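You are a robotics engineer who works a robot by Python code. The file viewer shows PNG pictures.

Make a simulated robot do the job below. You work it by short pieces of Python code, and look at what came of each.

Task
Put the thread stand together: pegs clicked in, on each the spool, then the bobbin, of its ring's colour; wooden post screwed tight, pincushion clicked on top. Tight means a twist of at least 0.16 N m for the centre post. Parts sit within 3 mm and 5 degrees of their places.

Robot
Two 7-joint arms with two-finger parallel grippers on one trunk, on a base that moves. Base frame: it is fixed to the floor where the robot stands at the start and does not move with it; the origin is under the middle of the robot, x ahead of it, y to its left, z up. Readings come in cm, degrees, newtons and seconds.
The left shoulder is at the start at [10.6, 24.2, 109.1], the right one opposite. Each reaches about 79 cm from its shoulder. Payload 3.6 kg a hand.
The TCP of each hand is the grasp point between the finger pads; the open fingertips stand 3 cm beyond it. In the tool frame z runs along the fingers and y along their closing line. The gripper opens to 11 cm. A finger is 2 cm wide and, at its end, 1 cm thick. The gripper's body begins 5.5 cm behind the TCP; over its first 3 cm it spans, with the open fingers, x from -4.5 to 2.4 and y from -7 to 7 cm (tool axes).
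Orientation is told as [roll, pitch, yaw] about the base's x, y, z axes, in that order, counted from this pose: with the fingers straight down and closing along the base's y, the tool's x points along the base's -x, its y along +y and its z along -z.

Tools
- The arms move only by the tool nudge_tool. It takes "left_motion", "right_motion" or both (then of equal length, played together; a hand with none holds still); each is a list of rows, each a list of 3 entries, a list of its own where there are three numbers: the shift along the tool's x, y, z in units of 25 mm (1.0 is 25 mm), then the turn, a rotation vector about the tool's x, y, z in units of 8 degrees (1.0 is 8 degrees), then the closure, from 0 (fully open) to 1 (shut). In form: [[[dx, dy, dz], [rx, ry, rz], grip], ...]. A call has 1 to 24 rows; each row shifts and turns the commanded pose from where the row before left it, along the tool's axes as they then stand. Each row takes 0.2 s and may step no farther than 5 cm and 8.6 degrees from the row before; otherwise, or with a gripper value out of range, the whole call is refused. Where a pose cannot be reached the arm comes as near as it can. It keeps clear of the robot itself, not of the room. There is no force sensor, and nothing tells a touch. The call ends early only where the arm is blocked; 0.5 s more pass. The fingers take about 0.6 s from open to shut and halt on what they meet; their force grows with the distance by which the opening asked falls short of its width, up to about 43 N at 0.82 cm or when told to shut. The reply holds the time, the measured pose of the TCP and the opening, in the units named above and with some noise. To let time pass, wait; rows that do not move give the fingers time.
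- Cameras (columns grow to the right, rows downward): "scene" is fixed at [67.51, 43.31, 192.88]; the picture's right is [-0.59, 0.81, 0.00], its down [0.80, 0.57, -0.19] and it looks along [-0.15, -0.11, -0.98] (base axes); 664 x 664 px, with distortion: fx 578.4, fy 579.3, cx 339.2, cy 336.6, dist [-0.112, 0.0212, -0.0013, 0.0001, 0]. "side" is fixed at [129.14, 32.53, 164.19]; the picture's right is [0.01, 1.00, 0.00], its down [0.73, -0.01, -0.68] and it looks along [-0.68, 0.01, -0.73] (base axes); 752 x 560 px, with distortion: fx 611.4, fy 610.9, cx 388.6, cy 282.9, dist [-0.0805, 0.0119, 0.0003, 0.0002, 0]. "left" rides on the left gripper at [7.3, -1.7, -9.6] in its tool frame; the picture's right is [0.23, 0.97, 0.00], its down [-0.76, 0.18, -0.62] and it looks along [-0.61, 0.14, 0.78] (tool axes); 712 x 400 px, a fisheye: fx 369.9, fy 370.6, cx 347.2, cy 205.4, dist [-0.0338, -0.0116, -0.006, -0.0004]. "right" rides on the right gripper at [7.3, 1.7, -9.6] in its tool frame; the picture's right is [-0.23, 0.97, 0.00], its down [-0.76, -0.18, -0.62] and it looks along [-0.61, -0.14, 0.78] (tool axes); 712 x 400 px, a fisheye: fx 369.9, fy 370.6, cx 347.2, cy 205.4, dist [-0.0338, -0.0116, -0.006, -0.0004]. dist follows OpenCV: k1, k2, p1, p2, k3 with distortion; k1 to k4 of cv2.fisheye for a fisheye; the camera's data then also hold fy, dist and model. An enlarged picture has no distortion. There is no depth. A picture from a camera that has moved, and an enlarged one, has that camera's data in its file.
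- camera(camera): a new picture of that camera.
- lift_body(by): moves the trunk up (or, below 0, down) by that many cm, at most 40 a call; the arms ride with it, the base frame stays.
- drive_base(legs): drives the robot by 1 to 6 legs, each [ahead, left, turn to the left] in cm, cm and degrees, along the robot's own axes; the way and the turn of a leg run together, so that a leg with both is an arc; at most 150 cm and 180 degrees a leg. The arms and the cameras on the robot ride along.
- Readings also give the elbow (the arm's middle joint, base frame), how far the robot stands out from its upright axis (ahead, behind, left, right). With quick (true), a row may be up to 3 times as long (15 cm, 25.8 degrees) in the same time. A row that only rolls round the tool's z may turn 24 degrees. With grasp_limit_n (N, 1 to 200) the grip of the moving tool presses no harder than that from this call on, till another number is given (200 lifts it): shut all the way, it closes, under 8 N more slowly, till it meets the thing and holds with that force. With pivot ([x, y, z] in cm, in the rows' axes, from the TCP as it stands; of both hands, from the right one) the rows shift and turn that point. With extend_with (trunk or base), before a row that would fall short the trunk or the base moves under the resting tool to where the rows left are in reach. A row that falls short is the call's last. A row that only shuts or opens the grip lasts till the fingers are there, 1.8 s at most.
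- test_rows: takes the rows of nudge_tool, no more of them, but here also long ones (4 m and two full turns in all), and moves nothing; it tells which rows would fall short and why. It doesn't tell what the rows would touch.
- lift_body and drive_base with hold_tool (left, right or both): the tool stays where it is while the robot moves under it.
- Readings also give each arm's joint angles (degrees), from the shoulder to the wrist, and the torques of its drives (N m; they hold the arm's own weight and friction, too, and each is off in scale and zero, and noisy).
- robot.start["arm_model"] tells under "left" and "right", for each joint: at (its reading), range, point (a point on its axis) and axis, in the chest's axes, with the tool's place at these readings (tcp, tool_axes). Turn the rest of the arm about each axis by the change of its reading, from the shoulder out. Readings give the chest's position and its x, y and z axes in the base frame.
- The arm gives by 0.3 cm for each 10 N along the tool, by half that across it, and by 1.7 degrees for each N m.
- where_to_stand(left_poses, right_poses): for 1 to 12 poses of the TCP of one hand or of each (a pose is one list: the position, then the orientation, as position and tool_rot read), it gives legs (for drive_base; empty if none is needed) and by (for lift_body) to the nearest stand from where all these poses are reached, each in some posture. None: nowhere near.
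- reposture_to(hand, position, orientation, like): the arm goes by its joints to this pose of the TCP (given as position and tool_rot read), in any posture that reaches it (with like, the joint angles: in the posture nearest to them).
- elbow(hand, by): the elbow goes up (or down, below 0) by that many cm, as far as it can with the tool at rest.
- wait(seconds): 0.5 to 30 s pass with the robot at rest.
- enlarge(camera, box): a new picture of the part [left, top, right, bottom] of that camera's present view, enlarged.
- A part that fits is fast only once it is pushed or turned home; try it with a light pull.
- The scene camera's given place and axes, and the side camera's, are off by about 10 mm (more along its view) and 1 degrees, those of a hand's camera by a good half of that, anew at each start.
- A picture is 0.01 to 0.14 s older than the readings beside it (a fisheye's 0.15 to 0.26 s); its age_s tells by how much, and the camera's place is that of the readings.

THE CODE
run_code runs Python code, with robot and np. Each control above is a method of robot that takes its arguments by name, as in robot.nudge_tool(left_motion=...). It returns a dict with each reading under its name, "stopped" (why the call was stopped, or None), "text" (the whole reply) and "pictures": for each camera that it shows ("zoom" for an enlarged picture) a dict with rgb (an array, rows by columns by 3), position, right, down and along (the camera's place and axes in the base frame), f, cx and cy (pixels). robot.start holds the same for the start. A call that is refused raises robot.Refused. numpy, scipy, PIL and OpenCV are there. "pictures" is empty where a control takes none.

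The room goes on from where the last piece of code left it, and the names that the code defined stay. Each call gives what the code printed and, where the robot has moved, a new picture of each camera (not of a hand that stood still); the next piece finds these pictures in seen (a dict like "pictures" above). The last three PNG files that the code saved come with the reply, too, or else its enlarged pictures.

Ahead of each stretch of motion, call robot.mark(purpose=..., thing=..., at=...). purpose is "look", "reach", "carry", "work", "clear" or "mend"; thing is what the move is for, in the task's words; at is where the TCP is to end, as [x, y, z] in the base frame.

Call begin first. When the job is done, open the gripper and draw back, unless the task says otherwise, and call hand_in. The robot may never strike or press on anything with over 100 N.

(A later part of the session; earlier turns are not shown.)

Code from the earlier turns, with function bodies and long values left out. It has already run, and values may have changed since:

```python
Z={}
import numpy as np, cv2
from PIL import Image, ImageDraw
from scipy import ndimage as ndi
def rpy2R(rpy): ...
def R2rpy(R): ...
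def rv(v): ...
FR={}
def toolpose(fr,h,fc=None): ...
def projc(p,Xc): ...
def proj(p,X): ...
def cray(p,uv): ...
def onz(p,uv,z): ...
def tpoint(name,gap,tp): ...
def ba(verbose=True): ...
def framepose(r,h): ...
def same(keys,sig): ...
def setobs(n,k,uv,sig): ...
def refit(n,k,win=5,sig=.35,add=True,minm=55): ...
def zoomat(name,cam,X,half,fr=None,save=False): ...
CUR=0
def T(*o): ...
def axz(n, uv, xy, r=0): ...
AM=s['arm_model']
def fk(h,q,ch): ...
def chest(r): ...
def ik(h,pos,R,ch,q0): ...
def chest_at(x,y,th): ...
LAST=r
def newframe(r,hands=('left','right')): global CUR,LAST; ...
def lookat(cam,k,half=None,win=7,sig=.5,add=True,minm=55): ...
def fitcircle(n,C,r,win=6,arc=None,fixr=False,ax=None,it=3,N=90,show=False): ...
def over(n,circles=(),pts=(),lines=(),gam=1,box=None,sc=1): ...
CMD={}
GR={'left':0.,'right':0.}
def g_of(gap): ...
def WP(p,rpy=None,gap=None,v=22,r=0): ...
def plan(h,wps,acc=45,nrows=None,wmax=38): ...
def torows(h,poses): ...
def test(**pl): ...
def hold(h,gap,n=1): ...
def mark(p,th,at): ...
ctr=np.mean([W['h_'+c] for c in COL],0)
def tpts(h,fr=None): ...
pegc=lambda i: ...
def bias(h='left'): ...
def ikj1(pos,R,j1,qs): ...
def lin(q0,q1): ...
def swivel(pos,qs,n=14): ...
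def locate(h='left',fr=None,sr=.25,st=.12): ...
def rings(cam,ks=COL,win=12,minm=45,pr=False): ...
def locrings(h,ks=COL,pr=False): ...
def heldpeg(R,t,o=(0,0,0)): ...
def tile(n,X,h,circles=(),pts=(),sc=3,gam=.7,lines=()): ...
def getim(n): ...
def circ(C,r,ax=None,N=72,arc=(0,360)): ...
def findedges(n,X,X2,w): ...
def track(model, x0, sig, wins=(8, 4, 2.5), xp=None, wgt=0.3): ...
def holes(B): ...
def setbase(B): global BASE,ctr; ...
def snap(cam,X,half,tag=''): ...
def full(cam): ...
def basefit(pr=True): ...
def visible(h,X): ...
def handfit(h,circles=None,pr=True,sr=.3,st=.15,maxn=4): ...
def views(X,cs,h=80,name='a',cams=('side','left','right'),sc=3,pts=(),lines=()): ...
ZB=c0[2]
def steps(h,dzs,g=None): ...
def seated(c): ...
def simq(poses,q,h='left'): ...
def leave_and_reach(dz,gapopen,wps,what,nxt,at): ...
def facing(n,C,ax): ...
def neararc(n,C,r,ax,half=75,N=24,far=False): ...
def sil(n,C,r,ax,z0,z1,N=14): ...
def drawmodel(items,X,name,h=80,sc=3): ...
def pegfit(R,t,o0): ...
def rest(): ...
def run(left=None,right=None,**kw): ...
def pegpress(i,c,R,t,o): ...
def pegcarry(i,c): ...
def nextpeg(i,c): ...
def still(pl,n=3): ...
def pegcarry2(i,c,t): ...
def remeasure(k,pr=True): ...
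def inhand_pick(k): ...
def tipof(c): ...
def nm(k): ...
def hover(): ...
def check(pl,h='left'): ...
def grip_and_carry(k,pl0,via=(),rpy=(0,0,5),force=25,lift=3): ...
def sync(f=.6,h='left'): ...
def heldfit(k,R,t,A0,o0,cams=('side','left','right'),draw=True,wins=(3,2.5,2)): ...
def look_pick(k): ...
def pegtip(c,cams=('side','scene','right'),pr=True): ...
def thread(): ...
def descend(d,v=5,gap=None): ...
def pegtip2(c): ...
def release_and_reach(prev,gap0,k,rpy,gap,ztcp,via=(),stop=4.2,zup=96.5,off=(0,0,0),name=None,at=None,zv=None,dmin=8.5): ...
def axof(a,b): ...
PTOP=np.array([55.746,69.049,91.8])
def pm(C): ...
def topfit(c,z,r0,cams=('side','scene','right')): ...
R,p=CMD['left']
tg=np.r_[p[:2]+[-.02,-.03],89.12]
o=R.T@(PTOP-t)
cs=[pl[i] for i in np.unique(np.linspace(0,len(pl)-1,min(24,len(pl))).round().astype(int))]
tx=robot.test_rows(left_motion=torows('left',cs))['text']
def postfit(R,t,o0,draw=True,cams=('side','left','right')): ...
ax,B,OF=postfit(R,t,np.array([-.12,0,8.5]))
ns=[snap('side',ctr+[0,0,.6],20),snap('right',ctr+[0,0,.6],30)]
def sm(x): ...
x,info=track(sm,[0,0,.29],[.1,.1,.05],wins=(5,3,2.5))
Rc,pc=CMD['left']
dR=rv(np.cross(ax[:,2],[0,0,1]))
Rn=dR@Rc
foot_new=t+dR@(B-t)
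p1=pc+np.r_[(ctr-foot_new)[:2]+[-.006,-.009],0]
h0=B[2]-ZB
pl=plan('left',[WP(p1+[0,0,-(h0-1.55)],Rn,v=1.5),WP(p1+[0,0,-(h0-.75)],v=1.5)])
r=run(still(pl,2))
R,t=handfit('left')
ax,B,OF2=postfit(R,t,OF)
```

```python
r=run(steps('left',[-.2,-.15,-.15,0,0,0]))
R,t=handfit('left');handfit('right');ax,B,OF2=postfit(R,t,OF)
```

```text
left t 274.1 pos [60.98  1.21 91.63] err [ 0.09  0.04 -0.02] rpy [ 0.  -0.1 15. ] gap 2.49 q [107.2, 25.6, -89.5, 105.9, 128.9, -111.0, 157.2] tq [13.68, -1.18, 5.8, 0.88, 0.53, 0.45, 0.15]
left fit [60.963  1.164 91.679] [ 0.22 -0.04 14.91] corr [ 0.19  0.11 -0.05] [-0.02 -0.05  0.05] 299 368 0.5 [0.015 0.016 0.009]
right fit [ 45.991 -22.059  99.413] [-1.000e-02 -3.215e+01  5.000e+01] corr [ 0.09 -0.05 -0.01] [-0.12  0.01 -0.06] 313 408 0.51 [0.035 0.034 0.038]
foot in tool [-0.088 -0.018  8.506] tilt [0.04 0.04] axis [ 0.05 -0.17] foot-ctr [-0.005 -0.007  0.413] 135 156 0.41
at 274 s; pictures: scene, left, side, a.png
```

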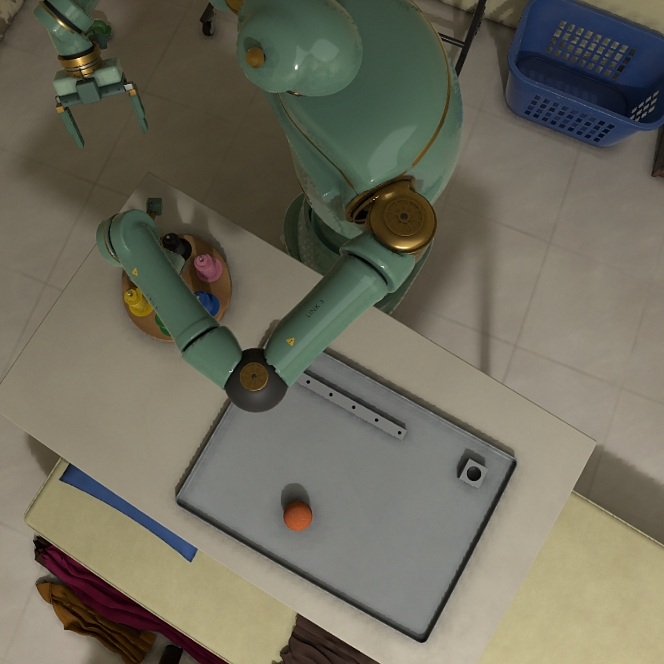

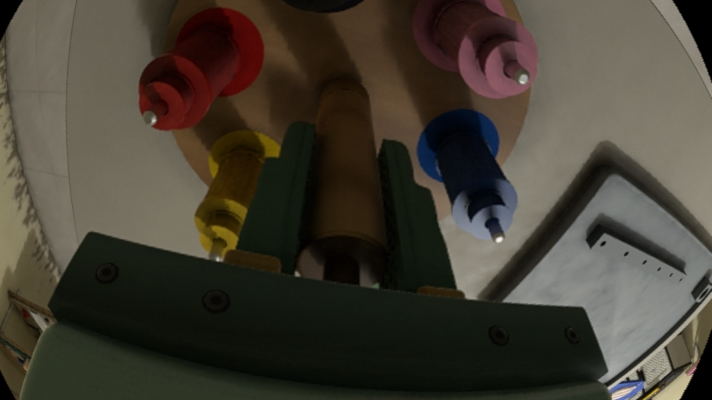

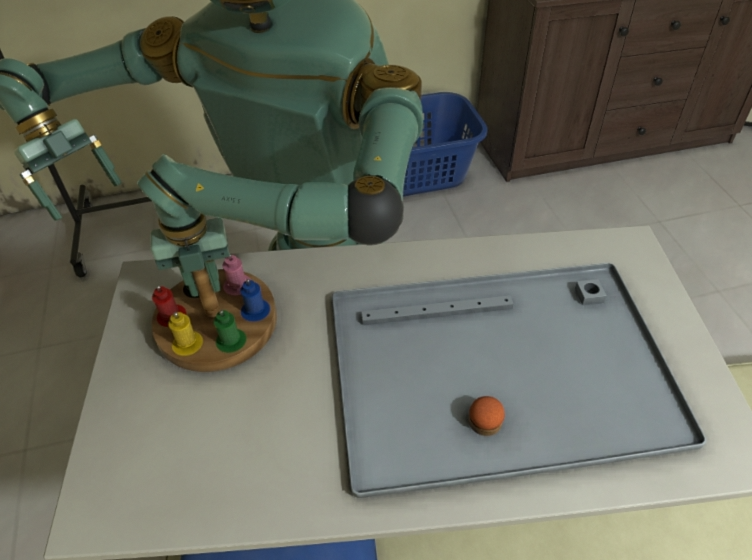

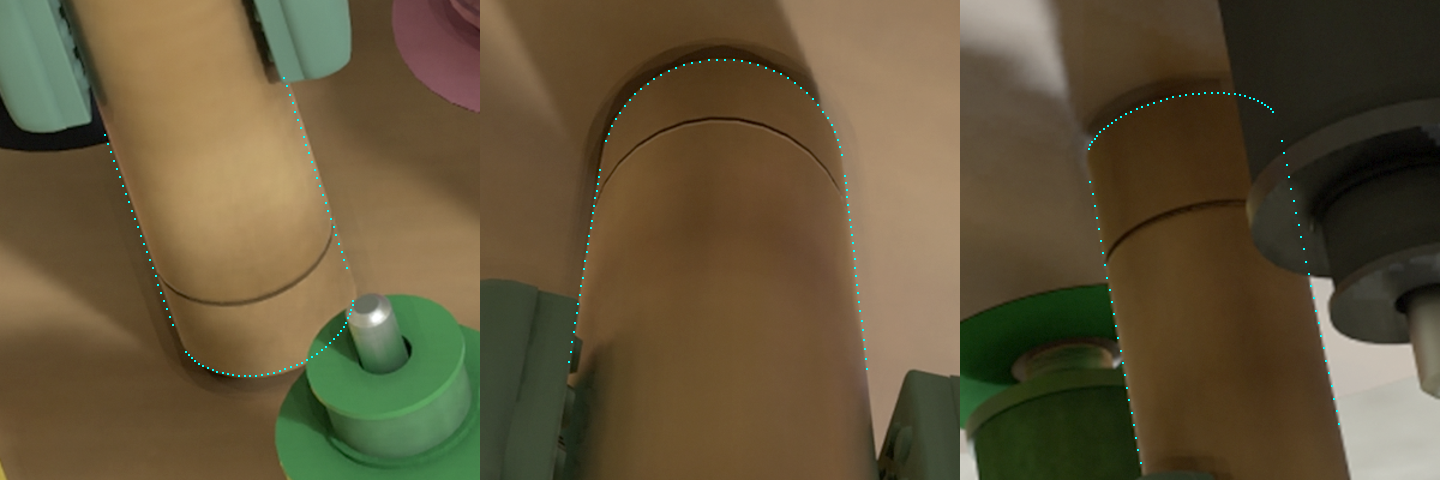

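```python
def roll(deg,piv=(0,0,0),step=22,dz=0,g=None,tail=2,**kw):
    n=int(np.ceil(abs(deg)/step));w=np.ones(n)
    if n>3:w=np.r_[.55,np.ones(n-1),.55]
    a=deg*w/w.sum();g=GR['left'] if g is None else g
    rows=[[[0,0,0],[0,0,float(x/8)],float(g)] for x in a]+[[[0,0,0],[0,0,0],float(g)]]*tail
    if np.any(piv):kw['pivot']=[float(x) for x in piv]
    r=robot.nudge_tool(left_motion=rows,**kw)
    R,t=CMD['left'];R2=R@rv([0,0,np.radians(deg)]);piv=np.array(piv,float);CMD['left']=(R2,t+R@piv-R2@piv);GR['left']=g
    newframe(r);Rm,tm,_=FR[CUR]['left']
    print('t',r['time'],'pos',tm.round(2),'err',(tm-CMD['left'][1]).round(2),'rpy',R2rpy(Rm).round(1),'cmd yaw',R2rpy(R2)[2].round(1),'gap',r['left_finger_gap'],'q',r['left_joint angles'],'tq',r['left_joint torques'])
    assert 'out of reach' not in r['text'] and not r['stopped'],r['text']
    return r
def footfit(draw=True):
    ns=[snap('side',ctr+[0,0,1.5],25),snap('right',ctr+[0,0,1.5],36)];I3=np.eye(3)
    def model(x):
        B=ctr+x[:3];return [neararc(n,B+[0,0,1.53],1.29,I3,55,40) for n in ns]+[neararc(n,B,1.296,I3,70,40) for n in ns]+sum([sil(n,B,1.296,I3,.3,3.0,16) for n in ns],[])
    x,info=track(model,FOOT.copy(),[.1,.1,.2],wins=(7,4,2.5));FOOT[:]=x;print('foot',x.round(3),info['n'],info['of'],info['rms'])
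    if draw:drawmodel(model(x),ctr+[0,0,1.2],'a',h=170,sc=1.5)
FOOT=np.array([0,0,.4]);footfit()
```

```text
foot [-0.035  0.017  0.402] 92 100 0.31
at 274 s; pictures: a.png
```

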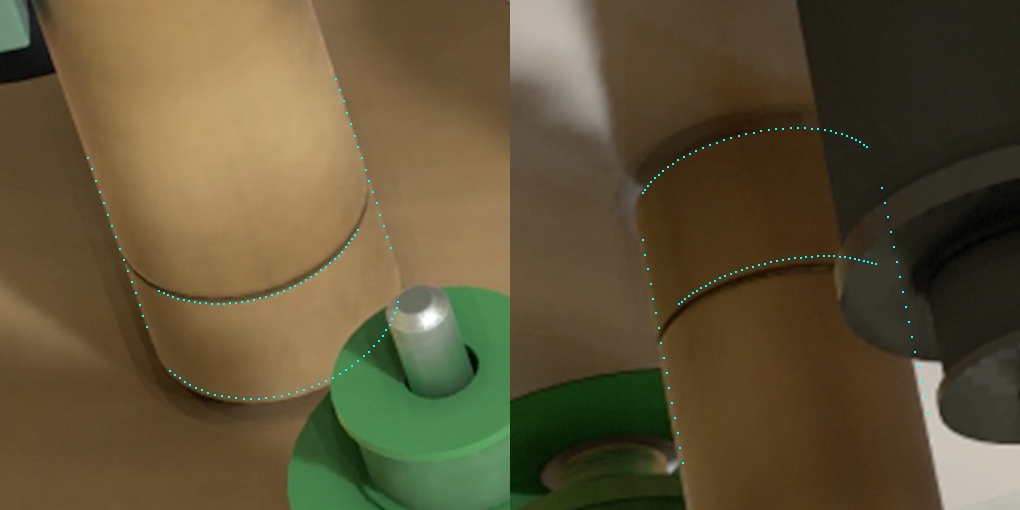

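```python
def groove(pr=True):
    out=[]
    for cam,hf in(('side',22),('right',32)):
        n=snap(cam,ctr+[0,0,1.7],hf);im=getim(n).sum(2);zs=np.arange(1.2,2.4,.005);v=[]
        a0=facing(n,ctr,np.eye(3))
        for z in zs:
            X,_=circ(ctr+[0,0,z],1.29,None,30,(a0-25,a0+25));uv=proj(n,X);v.append(ndi.map_coordinates(im,[uv[:,1],uv[:,0]],order=1).mean())
        v=np.array(v);v=ndi.gaussian_filter1d(v,3)-ndi.gaussian_filter1d(v,25);out.append(zs[v.argmin()])
    if pr:print('groove',np.round(out,3),'mean',round(np.mean(out),3))
    return np.mean(out)
G0=groove()
Rc,pc=CMD['left']
run([(rpy2R([0,-.12,R2rpy(Rc)[2]]),pc+[.05,0,-.12],1.0)],quiet=True,grasp_limit_n=15)
PIV=(-.1,0,0)
try:r=roll(180,PIV)
except robot.Refused as e:print(e)
basefit();handfit('right');groove()
```

```text
groove [2.03 2.04] mean 2.035
t 277.3 pos [61.19  1.24 91.64] err [0.06 0.01 0.12] rpy [   0.     0.2 -165. ] cmd yaw -165.0 gap 2.51 q [89.2, 22.5, -68.4, 105.5, 133.6, -139.3, -6.9] tq [13.59, -1.09, 5.26, 0.78, -0.1, 0.13, 0.13]
base moved [0.002 0.025] 0.05 {'n': 450, 'of': 481, 'rms': 0.26, 'sd': array([0.006, 0.006, 0.001])}
right fit [ 45.94  -21.991  99.474] [ -0.16 -32.05  50.1 ] corr [-0.03 -0.02  0.04] [-0.03  0.01  0.04] 316 395 0.48 [0.03  0.029 0.04 ]
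groove [1.985 1.975] mean 1.98
at 277 s; pictures: scene, left, side, 1168_zoom.png, 1169_zoom.png, 1170_zoom.png
```

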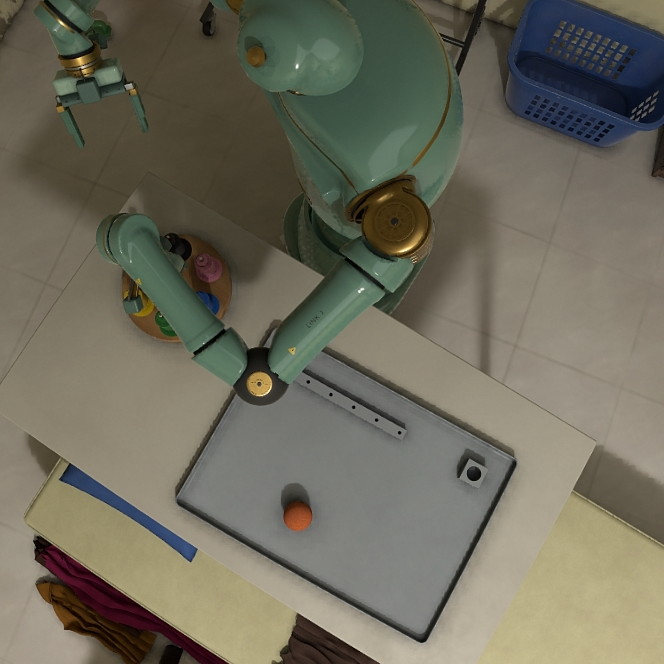

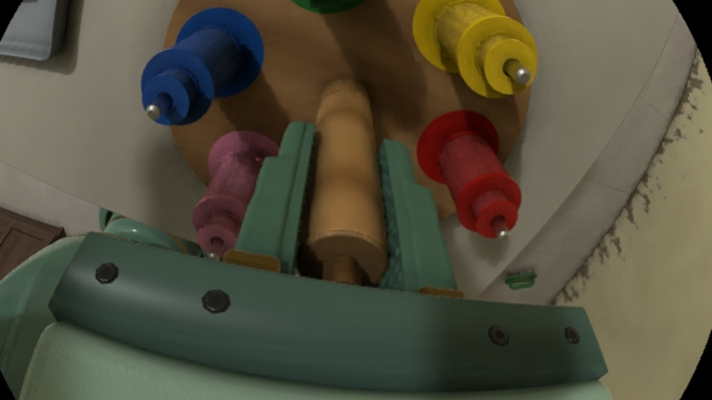

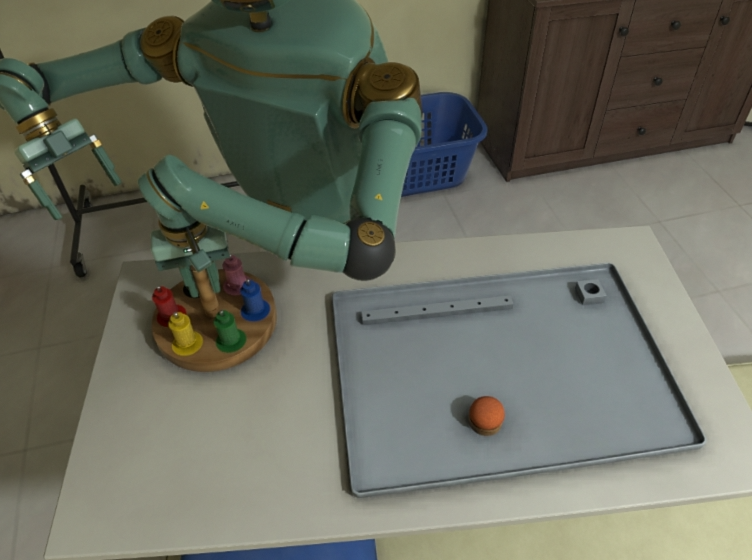

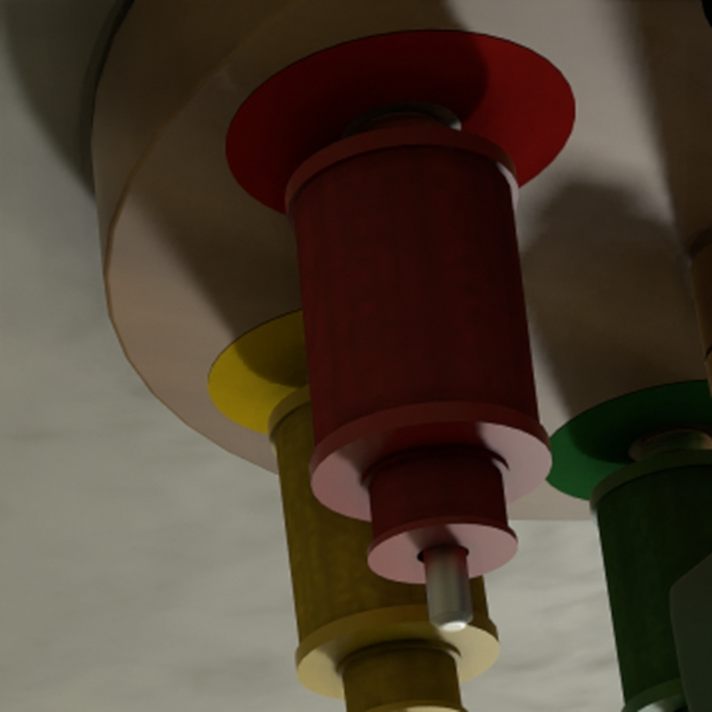

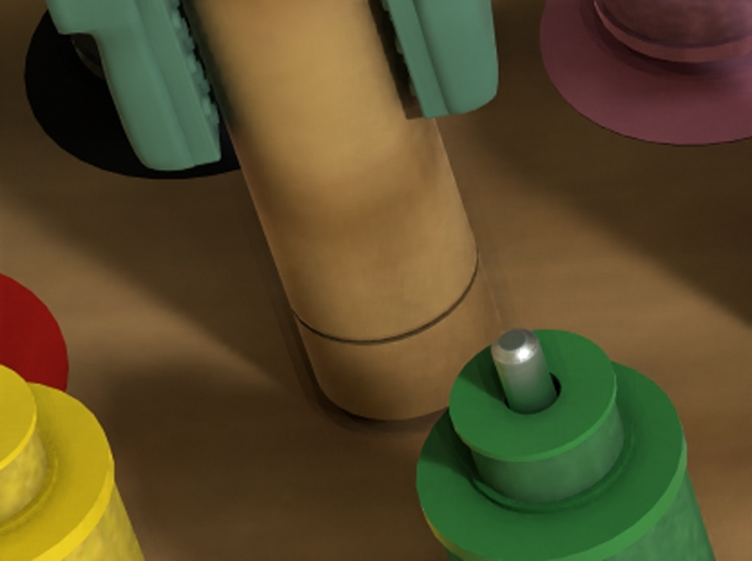

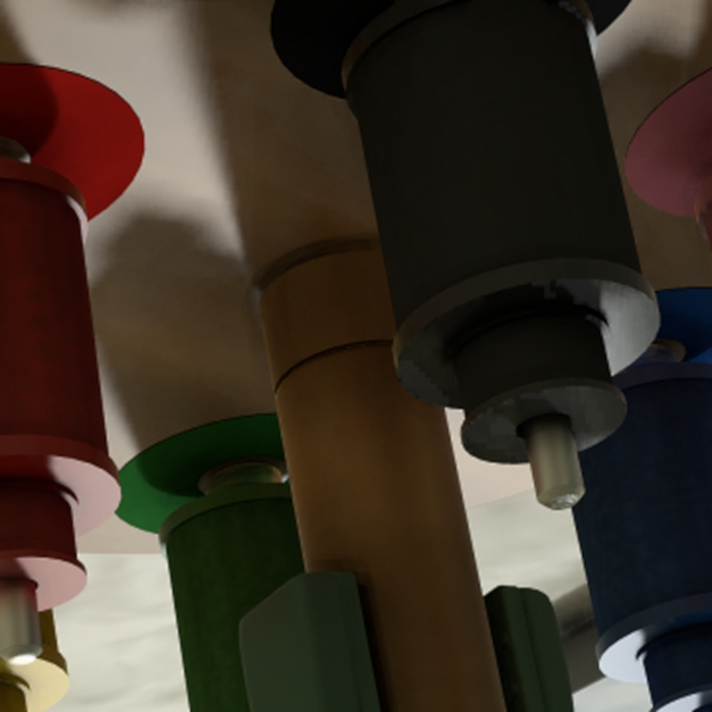

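```python
print([l for l in LAST['text'].split('\n') if 'allow' in l or 'elbow' in l])
def trows(degs):
    rows=[]
    for deg in degs:
        n=int(np.ceil(abs(deg)/60));rows+=[[[0,0,0],[0,0,deg/n/8],1.0]]*n
    return robot.test_rows(left_motion=rows)['text']
for dg in ([150],[170],[190],[160,-380]):print(dg,trows(dg))
R,t=CMD['left']
for q,e in simq([(R@rv([0,0,np.radians(a)]),t,1) for a in range(20,181,20)],LAST['left_joint angles'])[1::2]:print(q.round(),e.round())
```

```text
['left_elbow: [65.19, 28.84, 102.0]', 'right_elbow: [16.25, -40.96, 102.79]', "left joints allow a turn about the tool's z of: [180.0, -240.0]"]
[150] every row is in reach
[170] every row is in reach
[190] left hand would fall short: row 4 (row 4: joint 6, 7 at its end (1 is at the shoulder); short by 0.1 cm and 6.0 degrees; another posture of the arm reaches the last pose; with extend_with the robot looks for a place from which the rows are in reach)
[160, -380] every row is in reach
[  84.   20.  -62.  105.  139. -152.  -38.] [64. 28. 99.]
[  80.   18.  -57.  105.  148. -166.  -67.] [64. 27. 98.]
[  79.   17.  -56.  105.  160. -180.  -94.] [63. 27. 97.]
[  80.   18.  -57.  105.  174. -193. -121.] [64. 27. 97.]
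at 277 s; pictures: scene, side
```

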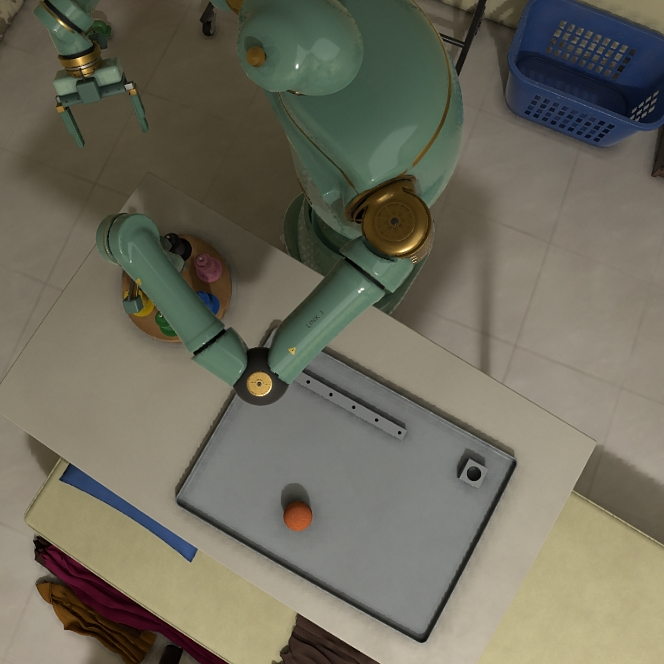

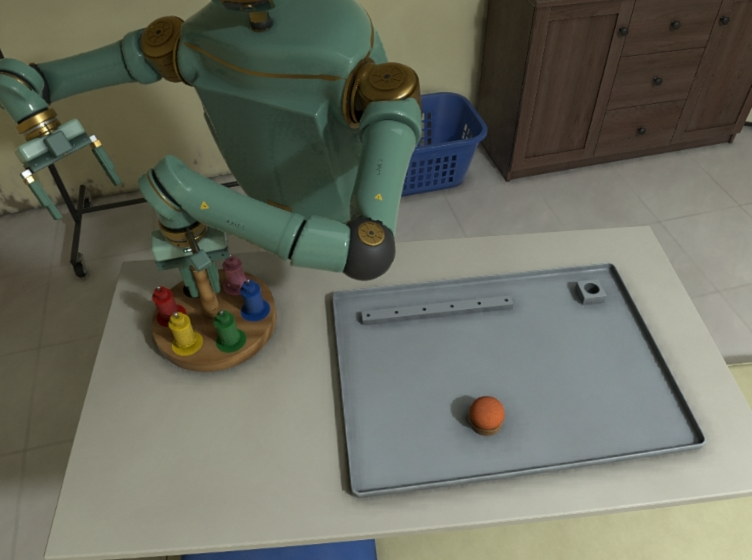

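```python
TURN=180
r=roll(160,PIV);TURN+=160;print(r['left_elbow'],[l for l in r['text'].split('\n') if 'allow' in l])
basefit();handfit('right');g=groove();print('sunk',round(G0-g,3),'per turn',round((G0-g)/TURN*360,3))
print(trows([-340]),trows([-370]))
Image.fromarray(Z['side_t']['rgb']).save('a.png')
```

```text
t 279.6 pos [60.97  1.01 91.55] err [ 0.01 -0.13  0.03] rpy [-0.  -0.1 35. ] cmd yaw 35.0 gap 2.51 q [85.6, 21.0, -64.3, 105.6, 136.4, -146.8, -161.9] tq [13.79, -0.29, 6.1, 1.41, -0.12, 0.07, 0.18]
[64.59, 28.04, 100.26] ["left joints allow a turn about the tool's z of: [20.0, -360.0]"]
base moved [ 0. -0.] -0.0 {'n': 461, 'of': 488, 'rms': 0.24, 'sd': array([0.006, 0.005, 0.001])}
right fit [ 45.957 -21.999  99.485] [ -0.16 -32.06  50.1 ] corr [-0.03 -0.03  0.04] [-0.02  0.02  0.06] 304 387 0.48 [0.031 0.031 0.041]
groove [1.94 1.94] mean 1.94
sunk 0.095 per turn 0.101
every row is in reach every row is in reach
at 280 s; pictures: scene, left, side, a.png
```

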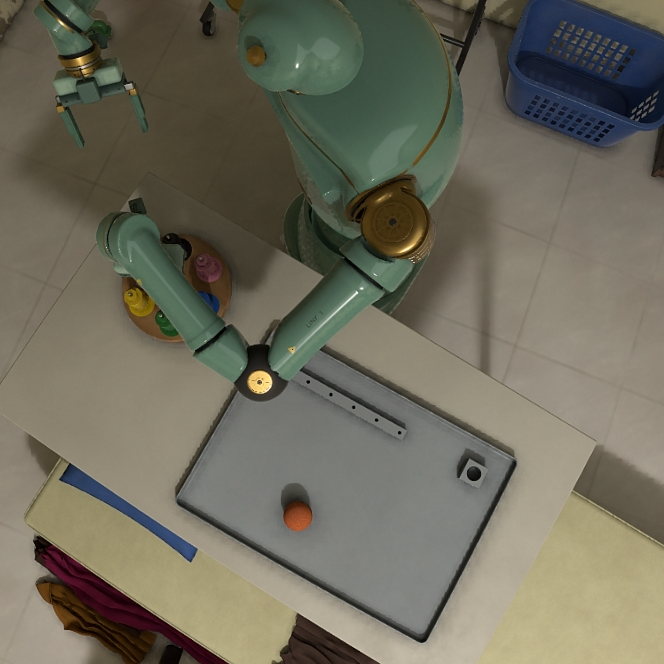

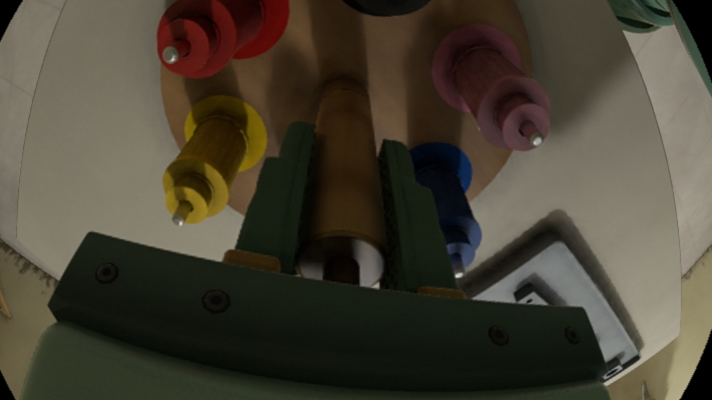

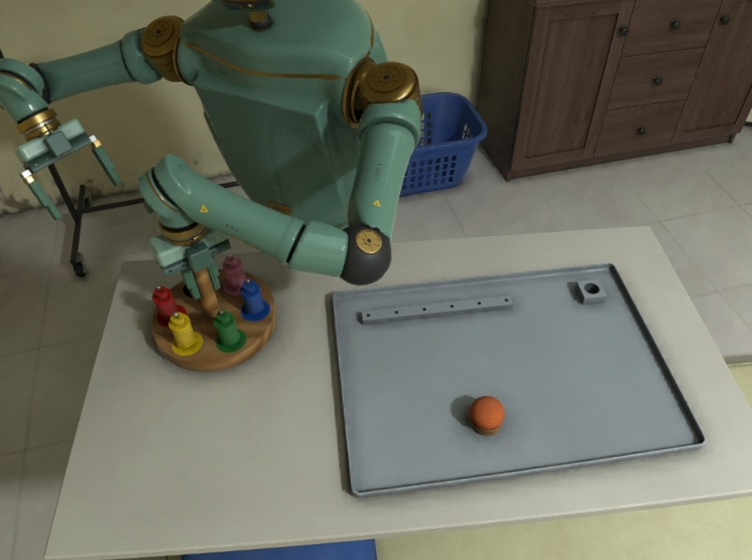

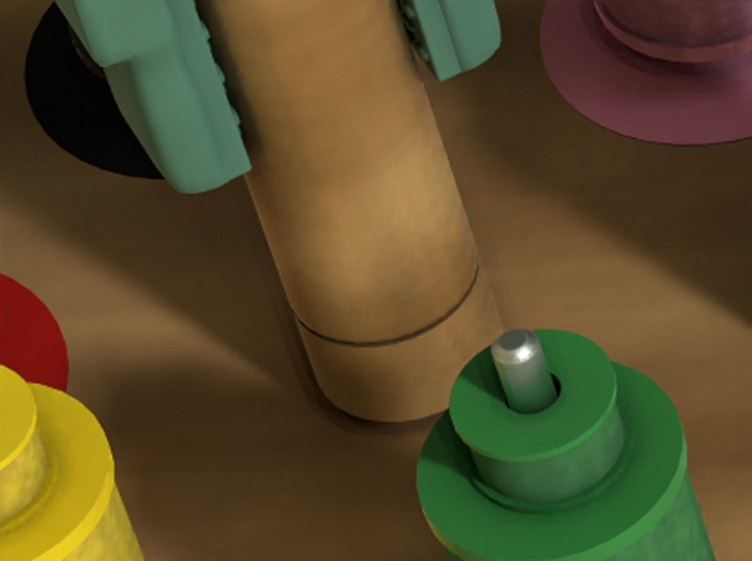

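```python
import inspect
basefit();handfit('right');groove()
print(CMD['left'][1],toolpose(CUR,'left')[1],ctr)
for c in('side','right'):
    r=robot.camera(camera=c);Image.fromarray(r['pictures'][c]['rgb']).save(c+'_now.png')
zoomat('zz','side',ctr+[0,0,7],70,save=True);
```

```text
base moved [-0.  0.] -0.0 {'n': 459, 'of': 485, 'rms': 0.25, 'sd': array([0.006, 0.005, 0.001])}
right fit [ 45.956 -21.997  99.487] [ -0.16 -32.05  50.1 ] corr [-0.03 -0.03  0.04] [-0.02  0.03  0.06] 302 385 0.48 [0.031 0.03  0.041]
groove [1.94 1.94] mean 1.94
[60.95659872  1.14539788 91.52467221] [60.96717978  1.01401455 91.55122668] [61.05569879  1.23363822 82.76032029]
at 280 s; pictures: side_now.png, right_now.png, zz.png
```

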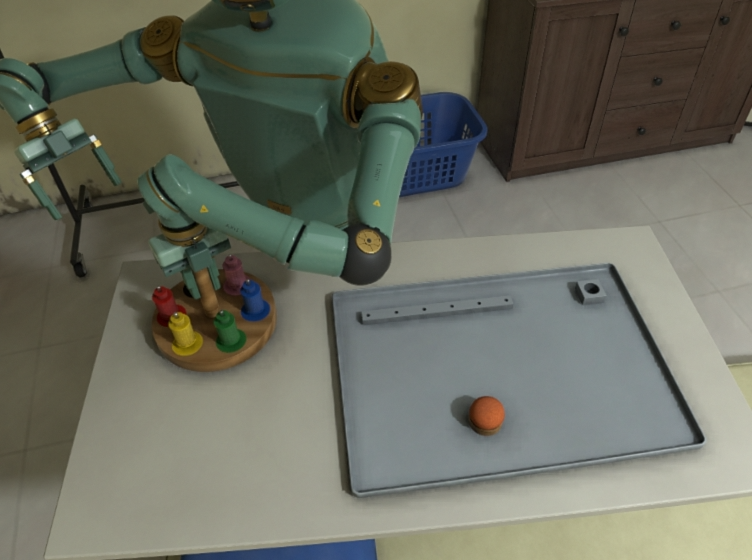

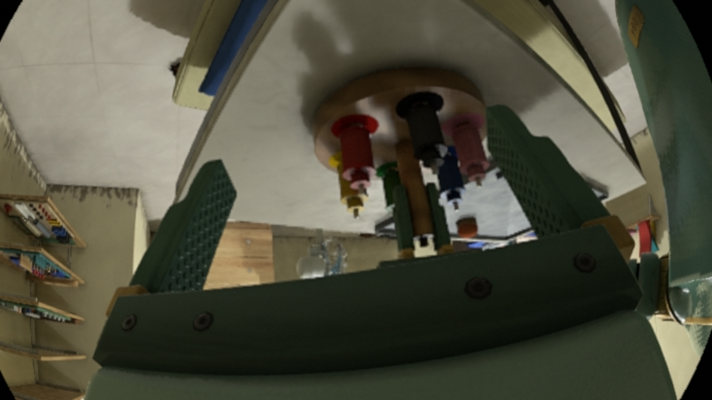

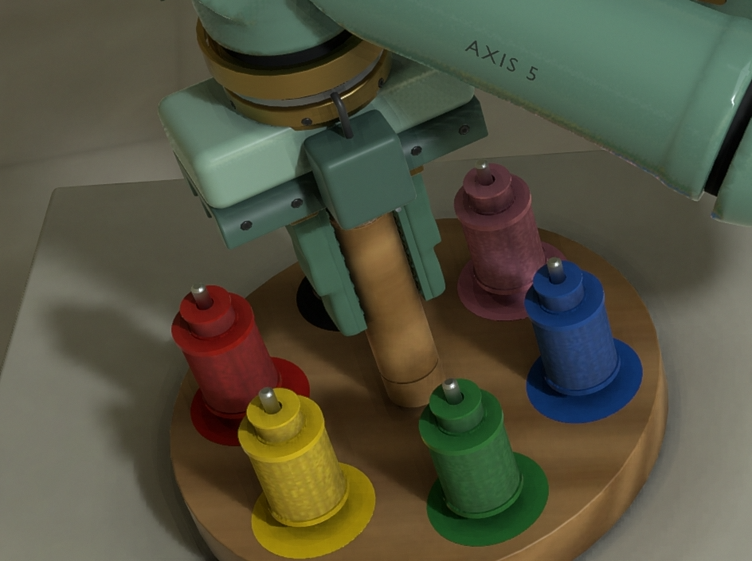

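```python
def rollrows(deg,g,step=22):
    n=int(np.ceil(abs(deg)/step));w=np.ones(n)
    if n>3:w=np.r_[.55,np.ones(n-1),.55]
    return [[[0,0,0],[0,0,float(x/8)],float(g)] for x in deg*w/w.sum()]
def windback(deg,tg,gap=3.8,lim=15):
    R,t=CMD['left'];g=g_of(gap);d=R.T@(np.array(tg,float)-t)
    rows=[[[0,0,0],[0,0,0],float(g)],[[float(x/2.5) for x in d],[0,0,-1.0],float(g)]]+rollrows(deg+8,g,23)+[[[0,0,0],[0,0,0],float(g)]]
    assert len(rows)<=24
    tx=robot.test_rows(left_motion=rows)['text'];assert 'every row is in reach' in tx,tx
    mark('work','wooden post',tg)
    r=robot.nudge_tool(left_motion=rows)
    CMD['left']=(R@rv([0,0,np.radians(deg)]),np.array(tg,float));GR['left']=g;newframe(r)
    assert 'out of reach' not in r['text'] and not r['stopped'],r['text']
    Rm,tm,_=FR[CUR]['left'];print('back: pos',tm.round(2),'err',(tm-CMD['left'][1]).round(2),'rpy',R2rpy(Rm).round(1),'gap',r['left_finger_gap'],'q7',r['left_joint angles'][6],r['left_joint torques'])
    return r
def regrip(lim=15):
    r=robot.nudge_tool(left_motion=[[[0,0,0],[0,0,0],1.0]],grasp_limit_n=lim);GR['left']=1.0;newframe(r)
    Rm,tm,_=FR[CUR]['left'];print('grip: pos',tm.round(2),'rpy',R2rpy(Rm).round(1),'gap',r['left_finger_gap'],r['left_joint torques'])
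    return r
R,t=CMD['left'];AX=(t+R@np.array(PIV,float));print(AX)
AX=np.array([61.04,1.21,91.52])
windback(-350,AX)
basefit();handfit('right');groove()
try:handfit('left')
except Exception as e:print(e)
```

```text
[61.03851385  1.20275529 91.52486901]
back: pos [61.01  1.18 91.44] err [-0.03 -0.03 -0.08] rpy [-0.  -0.2 25.3] gap 3.84 q7 142.0 [13.63, 0.56, 5.3, -3.07, 0.18, 0.1, 0.1]
base moved [ 0. -0.] 0.0 {'n': 405, 'of': 440, 'rms': 0.28, 'sd': array([0.006, 0.006, 0.001])}
right fit [ 45.921 -22.049  99.453] [ -0.08 -32.16  50.07] corr [ 0.06 -0.1   0.03] [-0.1  -0.02  0.05] 318 409 0.5 [0.033 0.034 0.039]
groove [1.945 1.945] mean 1.945
left fit [61.013  1.217 91.47 ] [ 0.22 -0.23 25.46] corr [0.21 0.06 0.12] [0.   0.04 0.03] 257 320 0.46 [0.018 0.018 0.01 ]
at 284 s; pictures: scene, left, side, 1215_zoom.png, 1216_zoom.png, 1217_zoom.png
```

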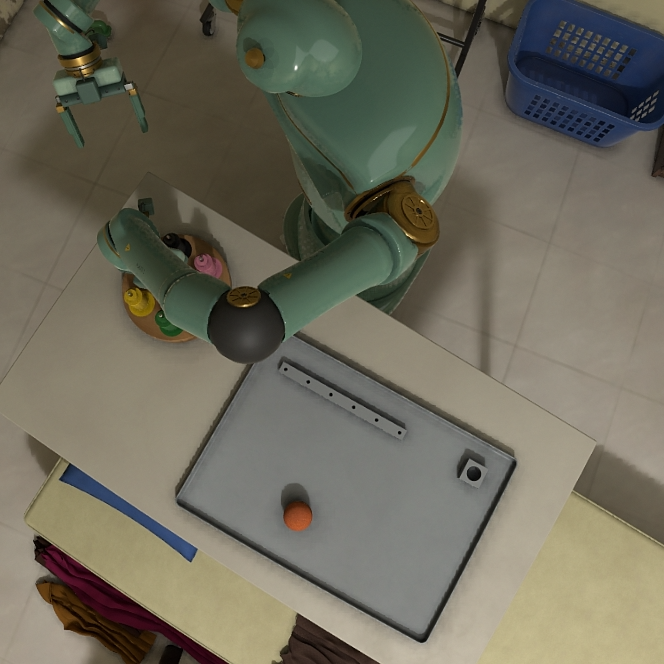

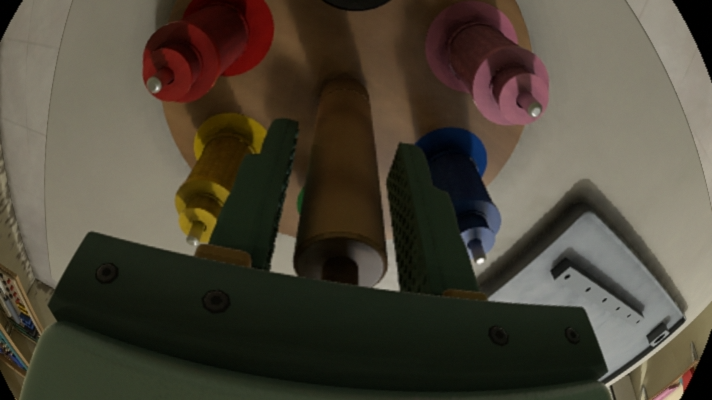

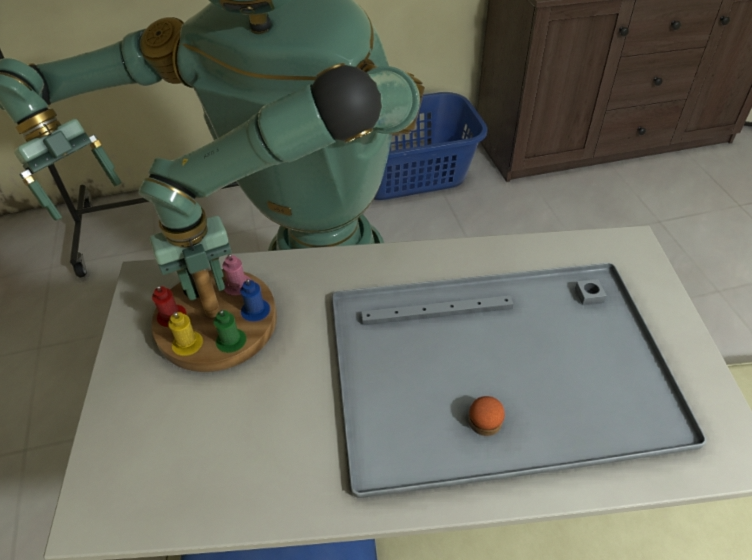

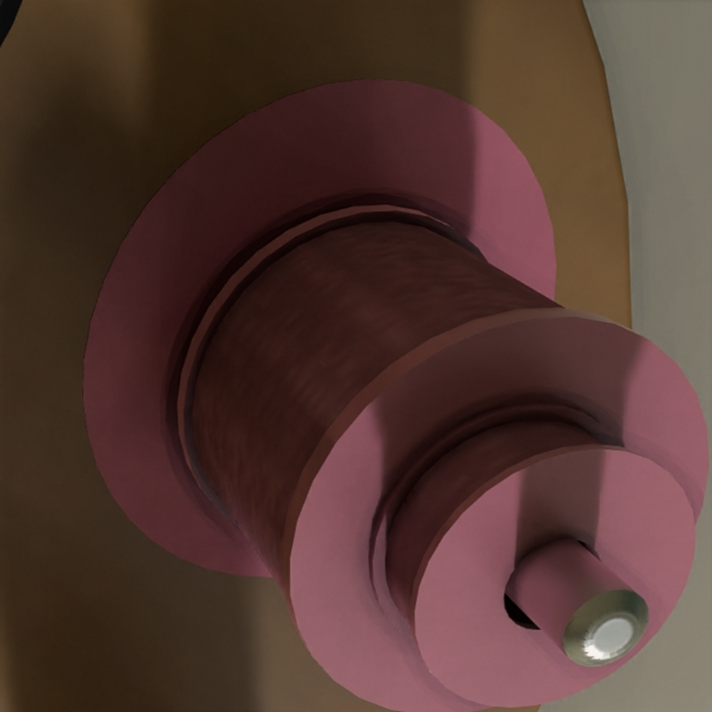

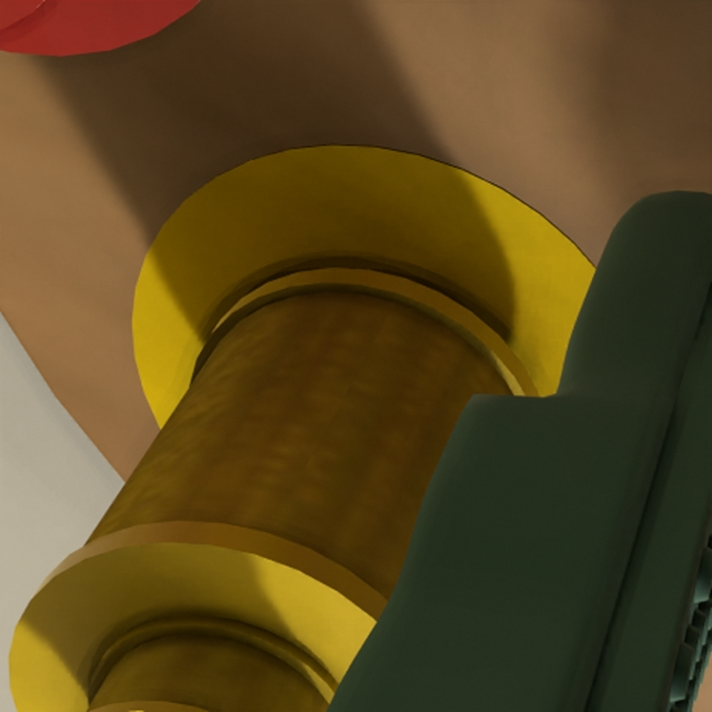

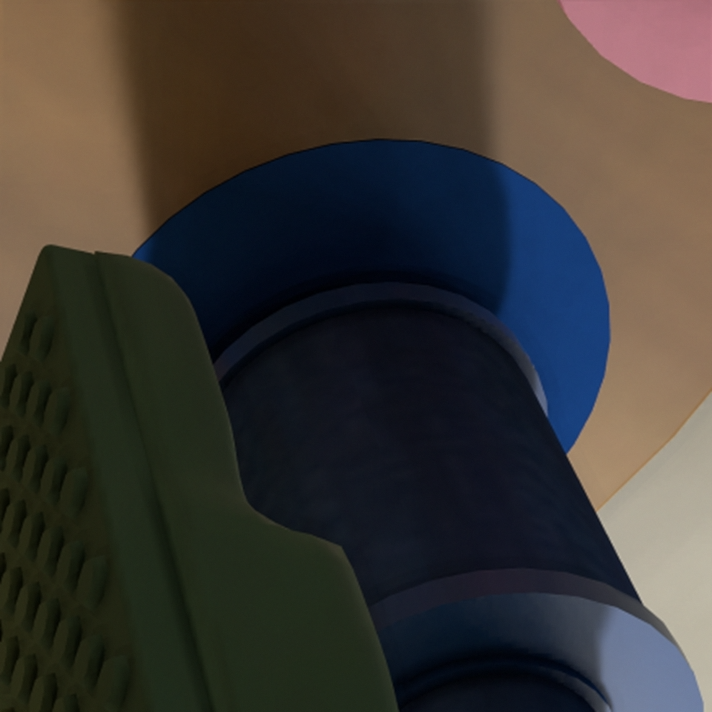

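```python
def stroke(deg,dz=.1,step=22,tail=1):
    R,t=CMD['left']
    rows=[[[0,0,dz/2.5],[0,0,1.0],1.0]]+rollrows(deg-8,1.0,step)+[[[0,0,0],[0,0,0],1.0]]*tail
    assert len(rows)<=24,len(rows)
    tx=robot.test_rows(left_motion=rows)['text'];assert 'every row is in reach' in tx,tx
    r=robot.nudge_tool(left_motion=rows)
    CMD['left']=(R@rv([0,0,np.radians(deg)]),t+R@np.array([0,0,dz]));newframe(r)
    assert 'out of reach' not in r['text'] and not r['stopped'],r['text']
    Rm,tm,_=FR[CUR]['left'];print('t',r['time'],'fwd: pos',tm.round(2),'err',(tm-CMD['left'][1]).round(2),'rpy',R2rpy(Rm).round(1),'cmd',R2rpy(CMD['left'][0]).round(1),'gap',r['left_finger_gap'],r['left_joint angles'],r['left_joint torques'],r['left_elbow'])
    return r
mark('work','wooden post',AX-[0,0,.1])
regrip(15);stroke(350,.1);TURN+=350
basefit();handfit('right');groove();print(TURN)
footfit()
```

```text
grip: pos [61.04  1.24 91.38] rpy [ 0.  -0.1 25.4] gap 2.53 [15.01, 1.04, 5.0, -2.41, 0.17, 0.06, 0.09]
t 289.4 fwd: pos [61.13  1.24 91.46] err [0.09 0.03 0.04] rpy [ 0.  -0.2 35. ] cmd [-0.  -0.1 35. ] gap 2.53 [83.7, 20.4, -62.3, 105.5, 138.0, -150.9, -159.3] [15.12, -2.88, 6.53, 1.74, 0.26, 0.44, 0.08] [64.22, 27.81, 99.46]
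base moved [0.093 0.034] -0.59 {'n': 467, 'of': 490, 'rms': 0.26, 'sd': array([0.006, 0.005, 0.001])}
right fit [ 46.002 -22.018  99.479] [ -0.1  -32.09  50.1 ] corr [-0.   -0.07  0.04] [-0.02 -0.02  0.07] 307 382 0.49 [0.032 0.041 0.04 ]
groove [1.845 1.845] mean 1.845
690
foot [-0.053 -0.016  0.299] 115 120 0.34
at 289 s; pictures: scene, left, side, a.png
```

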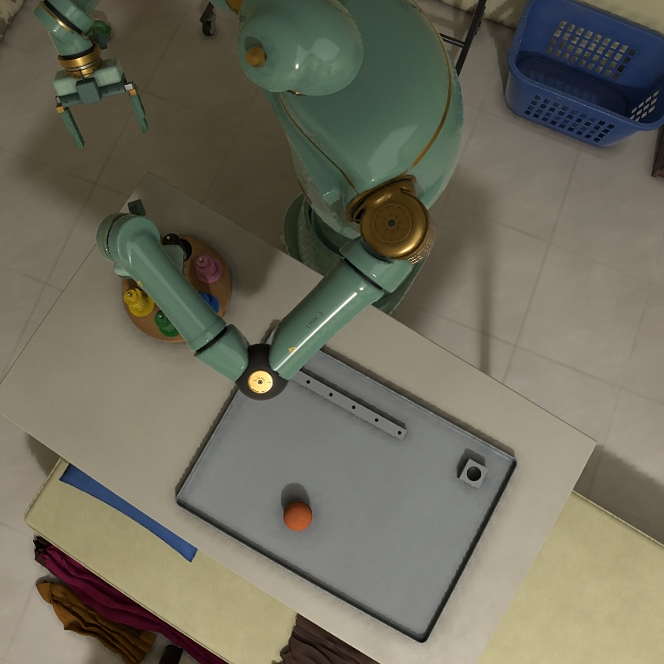

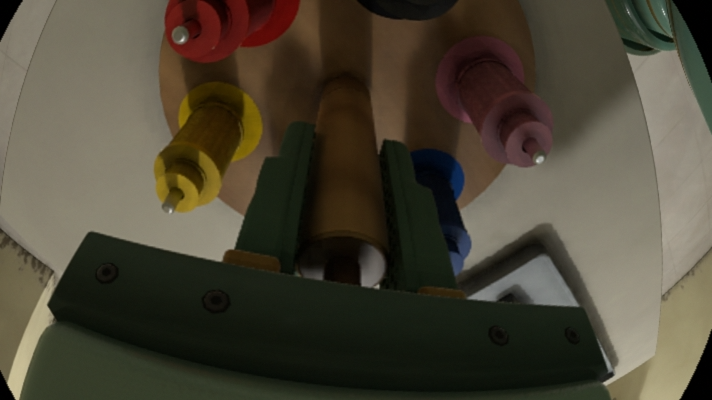

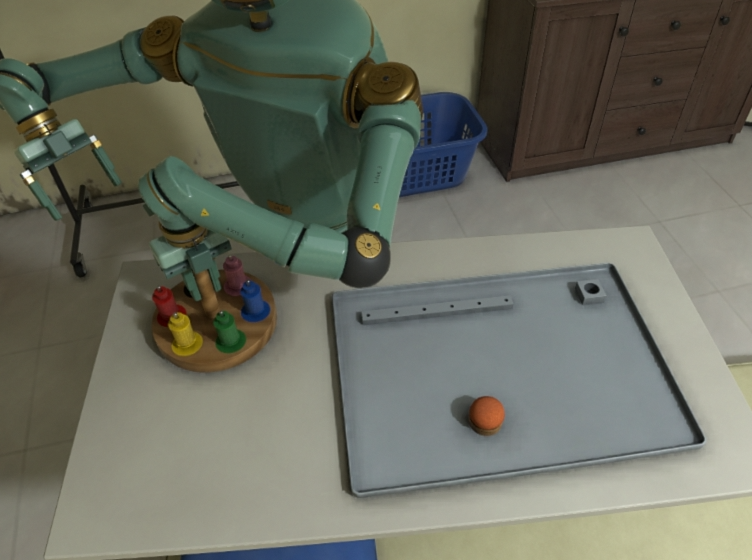

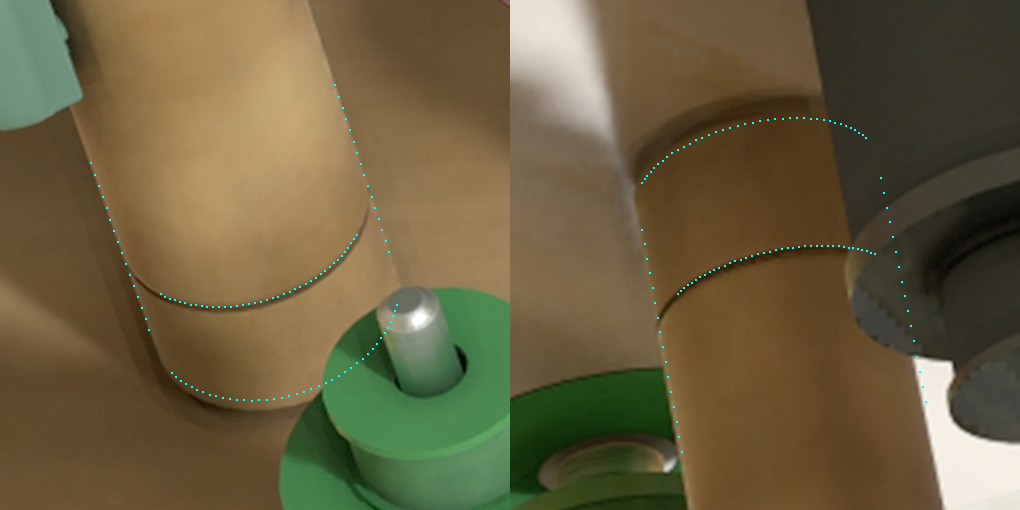

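```python
def prof():
    import matplotlib;matplotlib.use('Agg')
    import matplotlib.pyplot as plt
    fig,axs=plt.subplots(2,1,figsize=(10,7))
    for ax_,(cam,hf) in zip(axs,(('side',22),('right',32))):
        n=snap(cam,ctr+[0,0,1.],hf);im=getim(n).sum(2);zs=np.arange(-.6,2.4,.005)
        a0=facing(n,ctr,np.eye(3))
        for lo,hi in((-45,-15),(-15,15),(15,40)):
            v=[]
            for z in zs:
                X,_=circ(ctr+[0,0,z],1.296,None,30,(a0+lo,a0+hi));uv=proj(n,X);v.append(ndi.map_coordinates(im,[uv[:,1],uv[:,0]],order=1).mean())
            ax_.plot(zs,v)
        ax_.grid();ax_.set_xticks(np.arange(-.6,2.4,.1),minor=True);ax_.grid(which='minor',alpha=.3)
    fig.savefig('p.png')
try:prof()
except Exception as e:
    print(e)
    for cam,hf in(('side',22),('right',32)):
        n=snap(cam,ctr+[0,0,1.],hf);im=getim(n).sum(2);zs=np.arange(-.4,.6,.025)
        a0=facing(n,ctr,np.eye(3));v=[]
        for z in zs:
            X,_=circ(ctr+[0,0,z],1.296,None,30,(a0-25,a0+15));uv=proj(n,X);v.append(ndi.map_coordinates(im,[uv[:,1],uv[:,0]],order=1).mean())
        print(cam,[(round(z,3),round(x,1)) for z,x in zip(zs,v)])
print(AM['left']['range'])
```

```text
No module named 'matplotlib'
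side [(np.float64(-0.4), np.float32(52.7)), (np.float64(-0.375), np.float32(53.7)), (np.float64(-0.35), np.float32(54.8)), (np.float64(-0.325), np.float32(55.9)), (np.float64(-0.3), np.float32(56.8)), (np.float64(-0.275), np.float32(57.8)), (np.float64(-0.25), np.float32(58.8)), (np.float64(-0.225), np.float32(59.2)), (np.float64(-0.2), np.float32(59.4)), (np.float64(-0.175), np.float32(59.6)), (np.float64(-0.15), np.float32(59.9)), (np.float64(-0.125), np.float32(60.0)), (np.float64(-0.1), np.float32(60.0)), (np.float64(-0.075), np.float32(59.9)), (np.float64(-0.05), np.float32(59.5)), (np.float64(-0.025), np.float32(58.8)), (np.float64(0.0), np.float32(58.1)), (np.float64(0.025), np.float32(57.4)), (np.float64(0.05), np.float32(57.1)), (np.float64(0.075), np.float32(57.2)), (np.float64(0.1), np.float32(57.3)), (np.float64(0.125), np.float32(57.1)), (np.float64(0.15), np.float32(59.6)), (np.float64(0.175), np.float32(69.1)), (np.float64(0.2), np.float32(81.6)), (np.float64(0.225), np.float32(88.8)), (np.float64(0.25), np.float32(91.5)), (np.float64(0.275), np.float32(93.5)), (np.float64(0.3), np.float32(94.9)), (np.float64(0.325), np.float32(95.3)), (np.float64(0.35), np.float32(95.2)), (np.float64(0.375), np.float32(95.0)), (np.float64(0.4), np.float32(94.8)), (np.float64(0.425), np.float32(94.6)), (np.float64(0.45), np.float32(94.5)), (np.float64(0.475), np.float32(94.6)), (np.float64(0.5), np.float32(94.7)), (np.float64(0.525), np.float32(94.8)), (np.float64(0.55), np.float32(94.9)), (np.float64(0.575), np.float32(95.0))]
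right [(np.float64(-0.4), np.float32(74.2)), (np.float64(-0.375), np.float32(73.5)), (np.float64(-0.35), np.float32(72.9)), (np.float64(-0.325), np.float32(72.4)), (np.float64(-0.3), np.float32(72.0)), (np.float64(-0.275), np.float32(71.4)), (np.float64(-0.25), np.float32(70.4)), (np.float64(-0.225), np.float32(69.1)), (np.float64(-0.2), np.float32(68.1)), (np.float64(-0.175), np.float32(67.4)), (np.float64(-0.15), np.float32(66.8)), (np.float64(-0.125), np.float32(65.1)), (np.float64(-0.1), np.float32(61.6)), (np.float64(-0.075), np.float32(57.0)), (np.float64(-0.05), np.float32(52.2)), (np.float64(-0.025), np.float32(47.9)), (np.float64(0.0), np.float32(44.2)), (np.float64(0.025), np.float32(40.8)), (np.float64(0.05), np.float32(37.8)), (np.float64(0.075), np.float32(35.9)), (np.float64(0.1), np.float32(35.3)), (np.float64(0.125), np.float32(35.3)), (np.float64(0.15), np.float32(34.8)), (np.float64(0.175), np.float32(34.2)), (np.float64(0.2), np.float32(36.0)), (np.float64(0.225), np.float32(40.2)), (np.float64(0.25), np.float32(43.6)), (np.float64(0.275), np.float32(45.4)), (np.float64(0.3), np.float32(46.2)), (np.float64(0.325), np.float32(46.5)), (np.float64(0.35), np.float32(46.7)), (np.float64(0.375), np.float32(46.9)), (np.float64(0.4), np.float32(46.9)), (np.float64(0.425), np.float32(47.0)), (np.float64(0.45), np.float32(47.1)), (np.float64(0.475), np.float32(47.0)), (np.float64(0.5), np.float32(47.2)), (np.float64(0.525), np.float32(47.4)), (np.float64(0.55), np.float32(47.6)), (np.float64(0.575), np.float32(47.9))]
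[[-66.0, 170.0], [-23.0, 147.0], [-147.0, 147.0], [2.0, 144.0], [-164.0, 164.0], [-164.0, 164.0], [-172.0, 172.0]]
at 289 s; pictures: 1237_zoom.png, 1238_zoom.png
```

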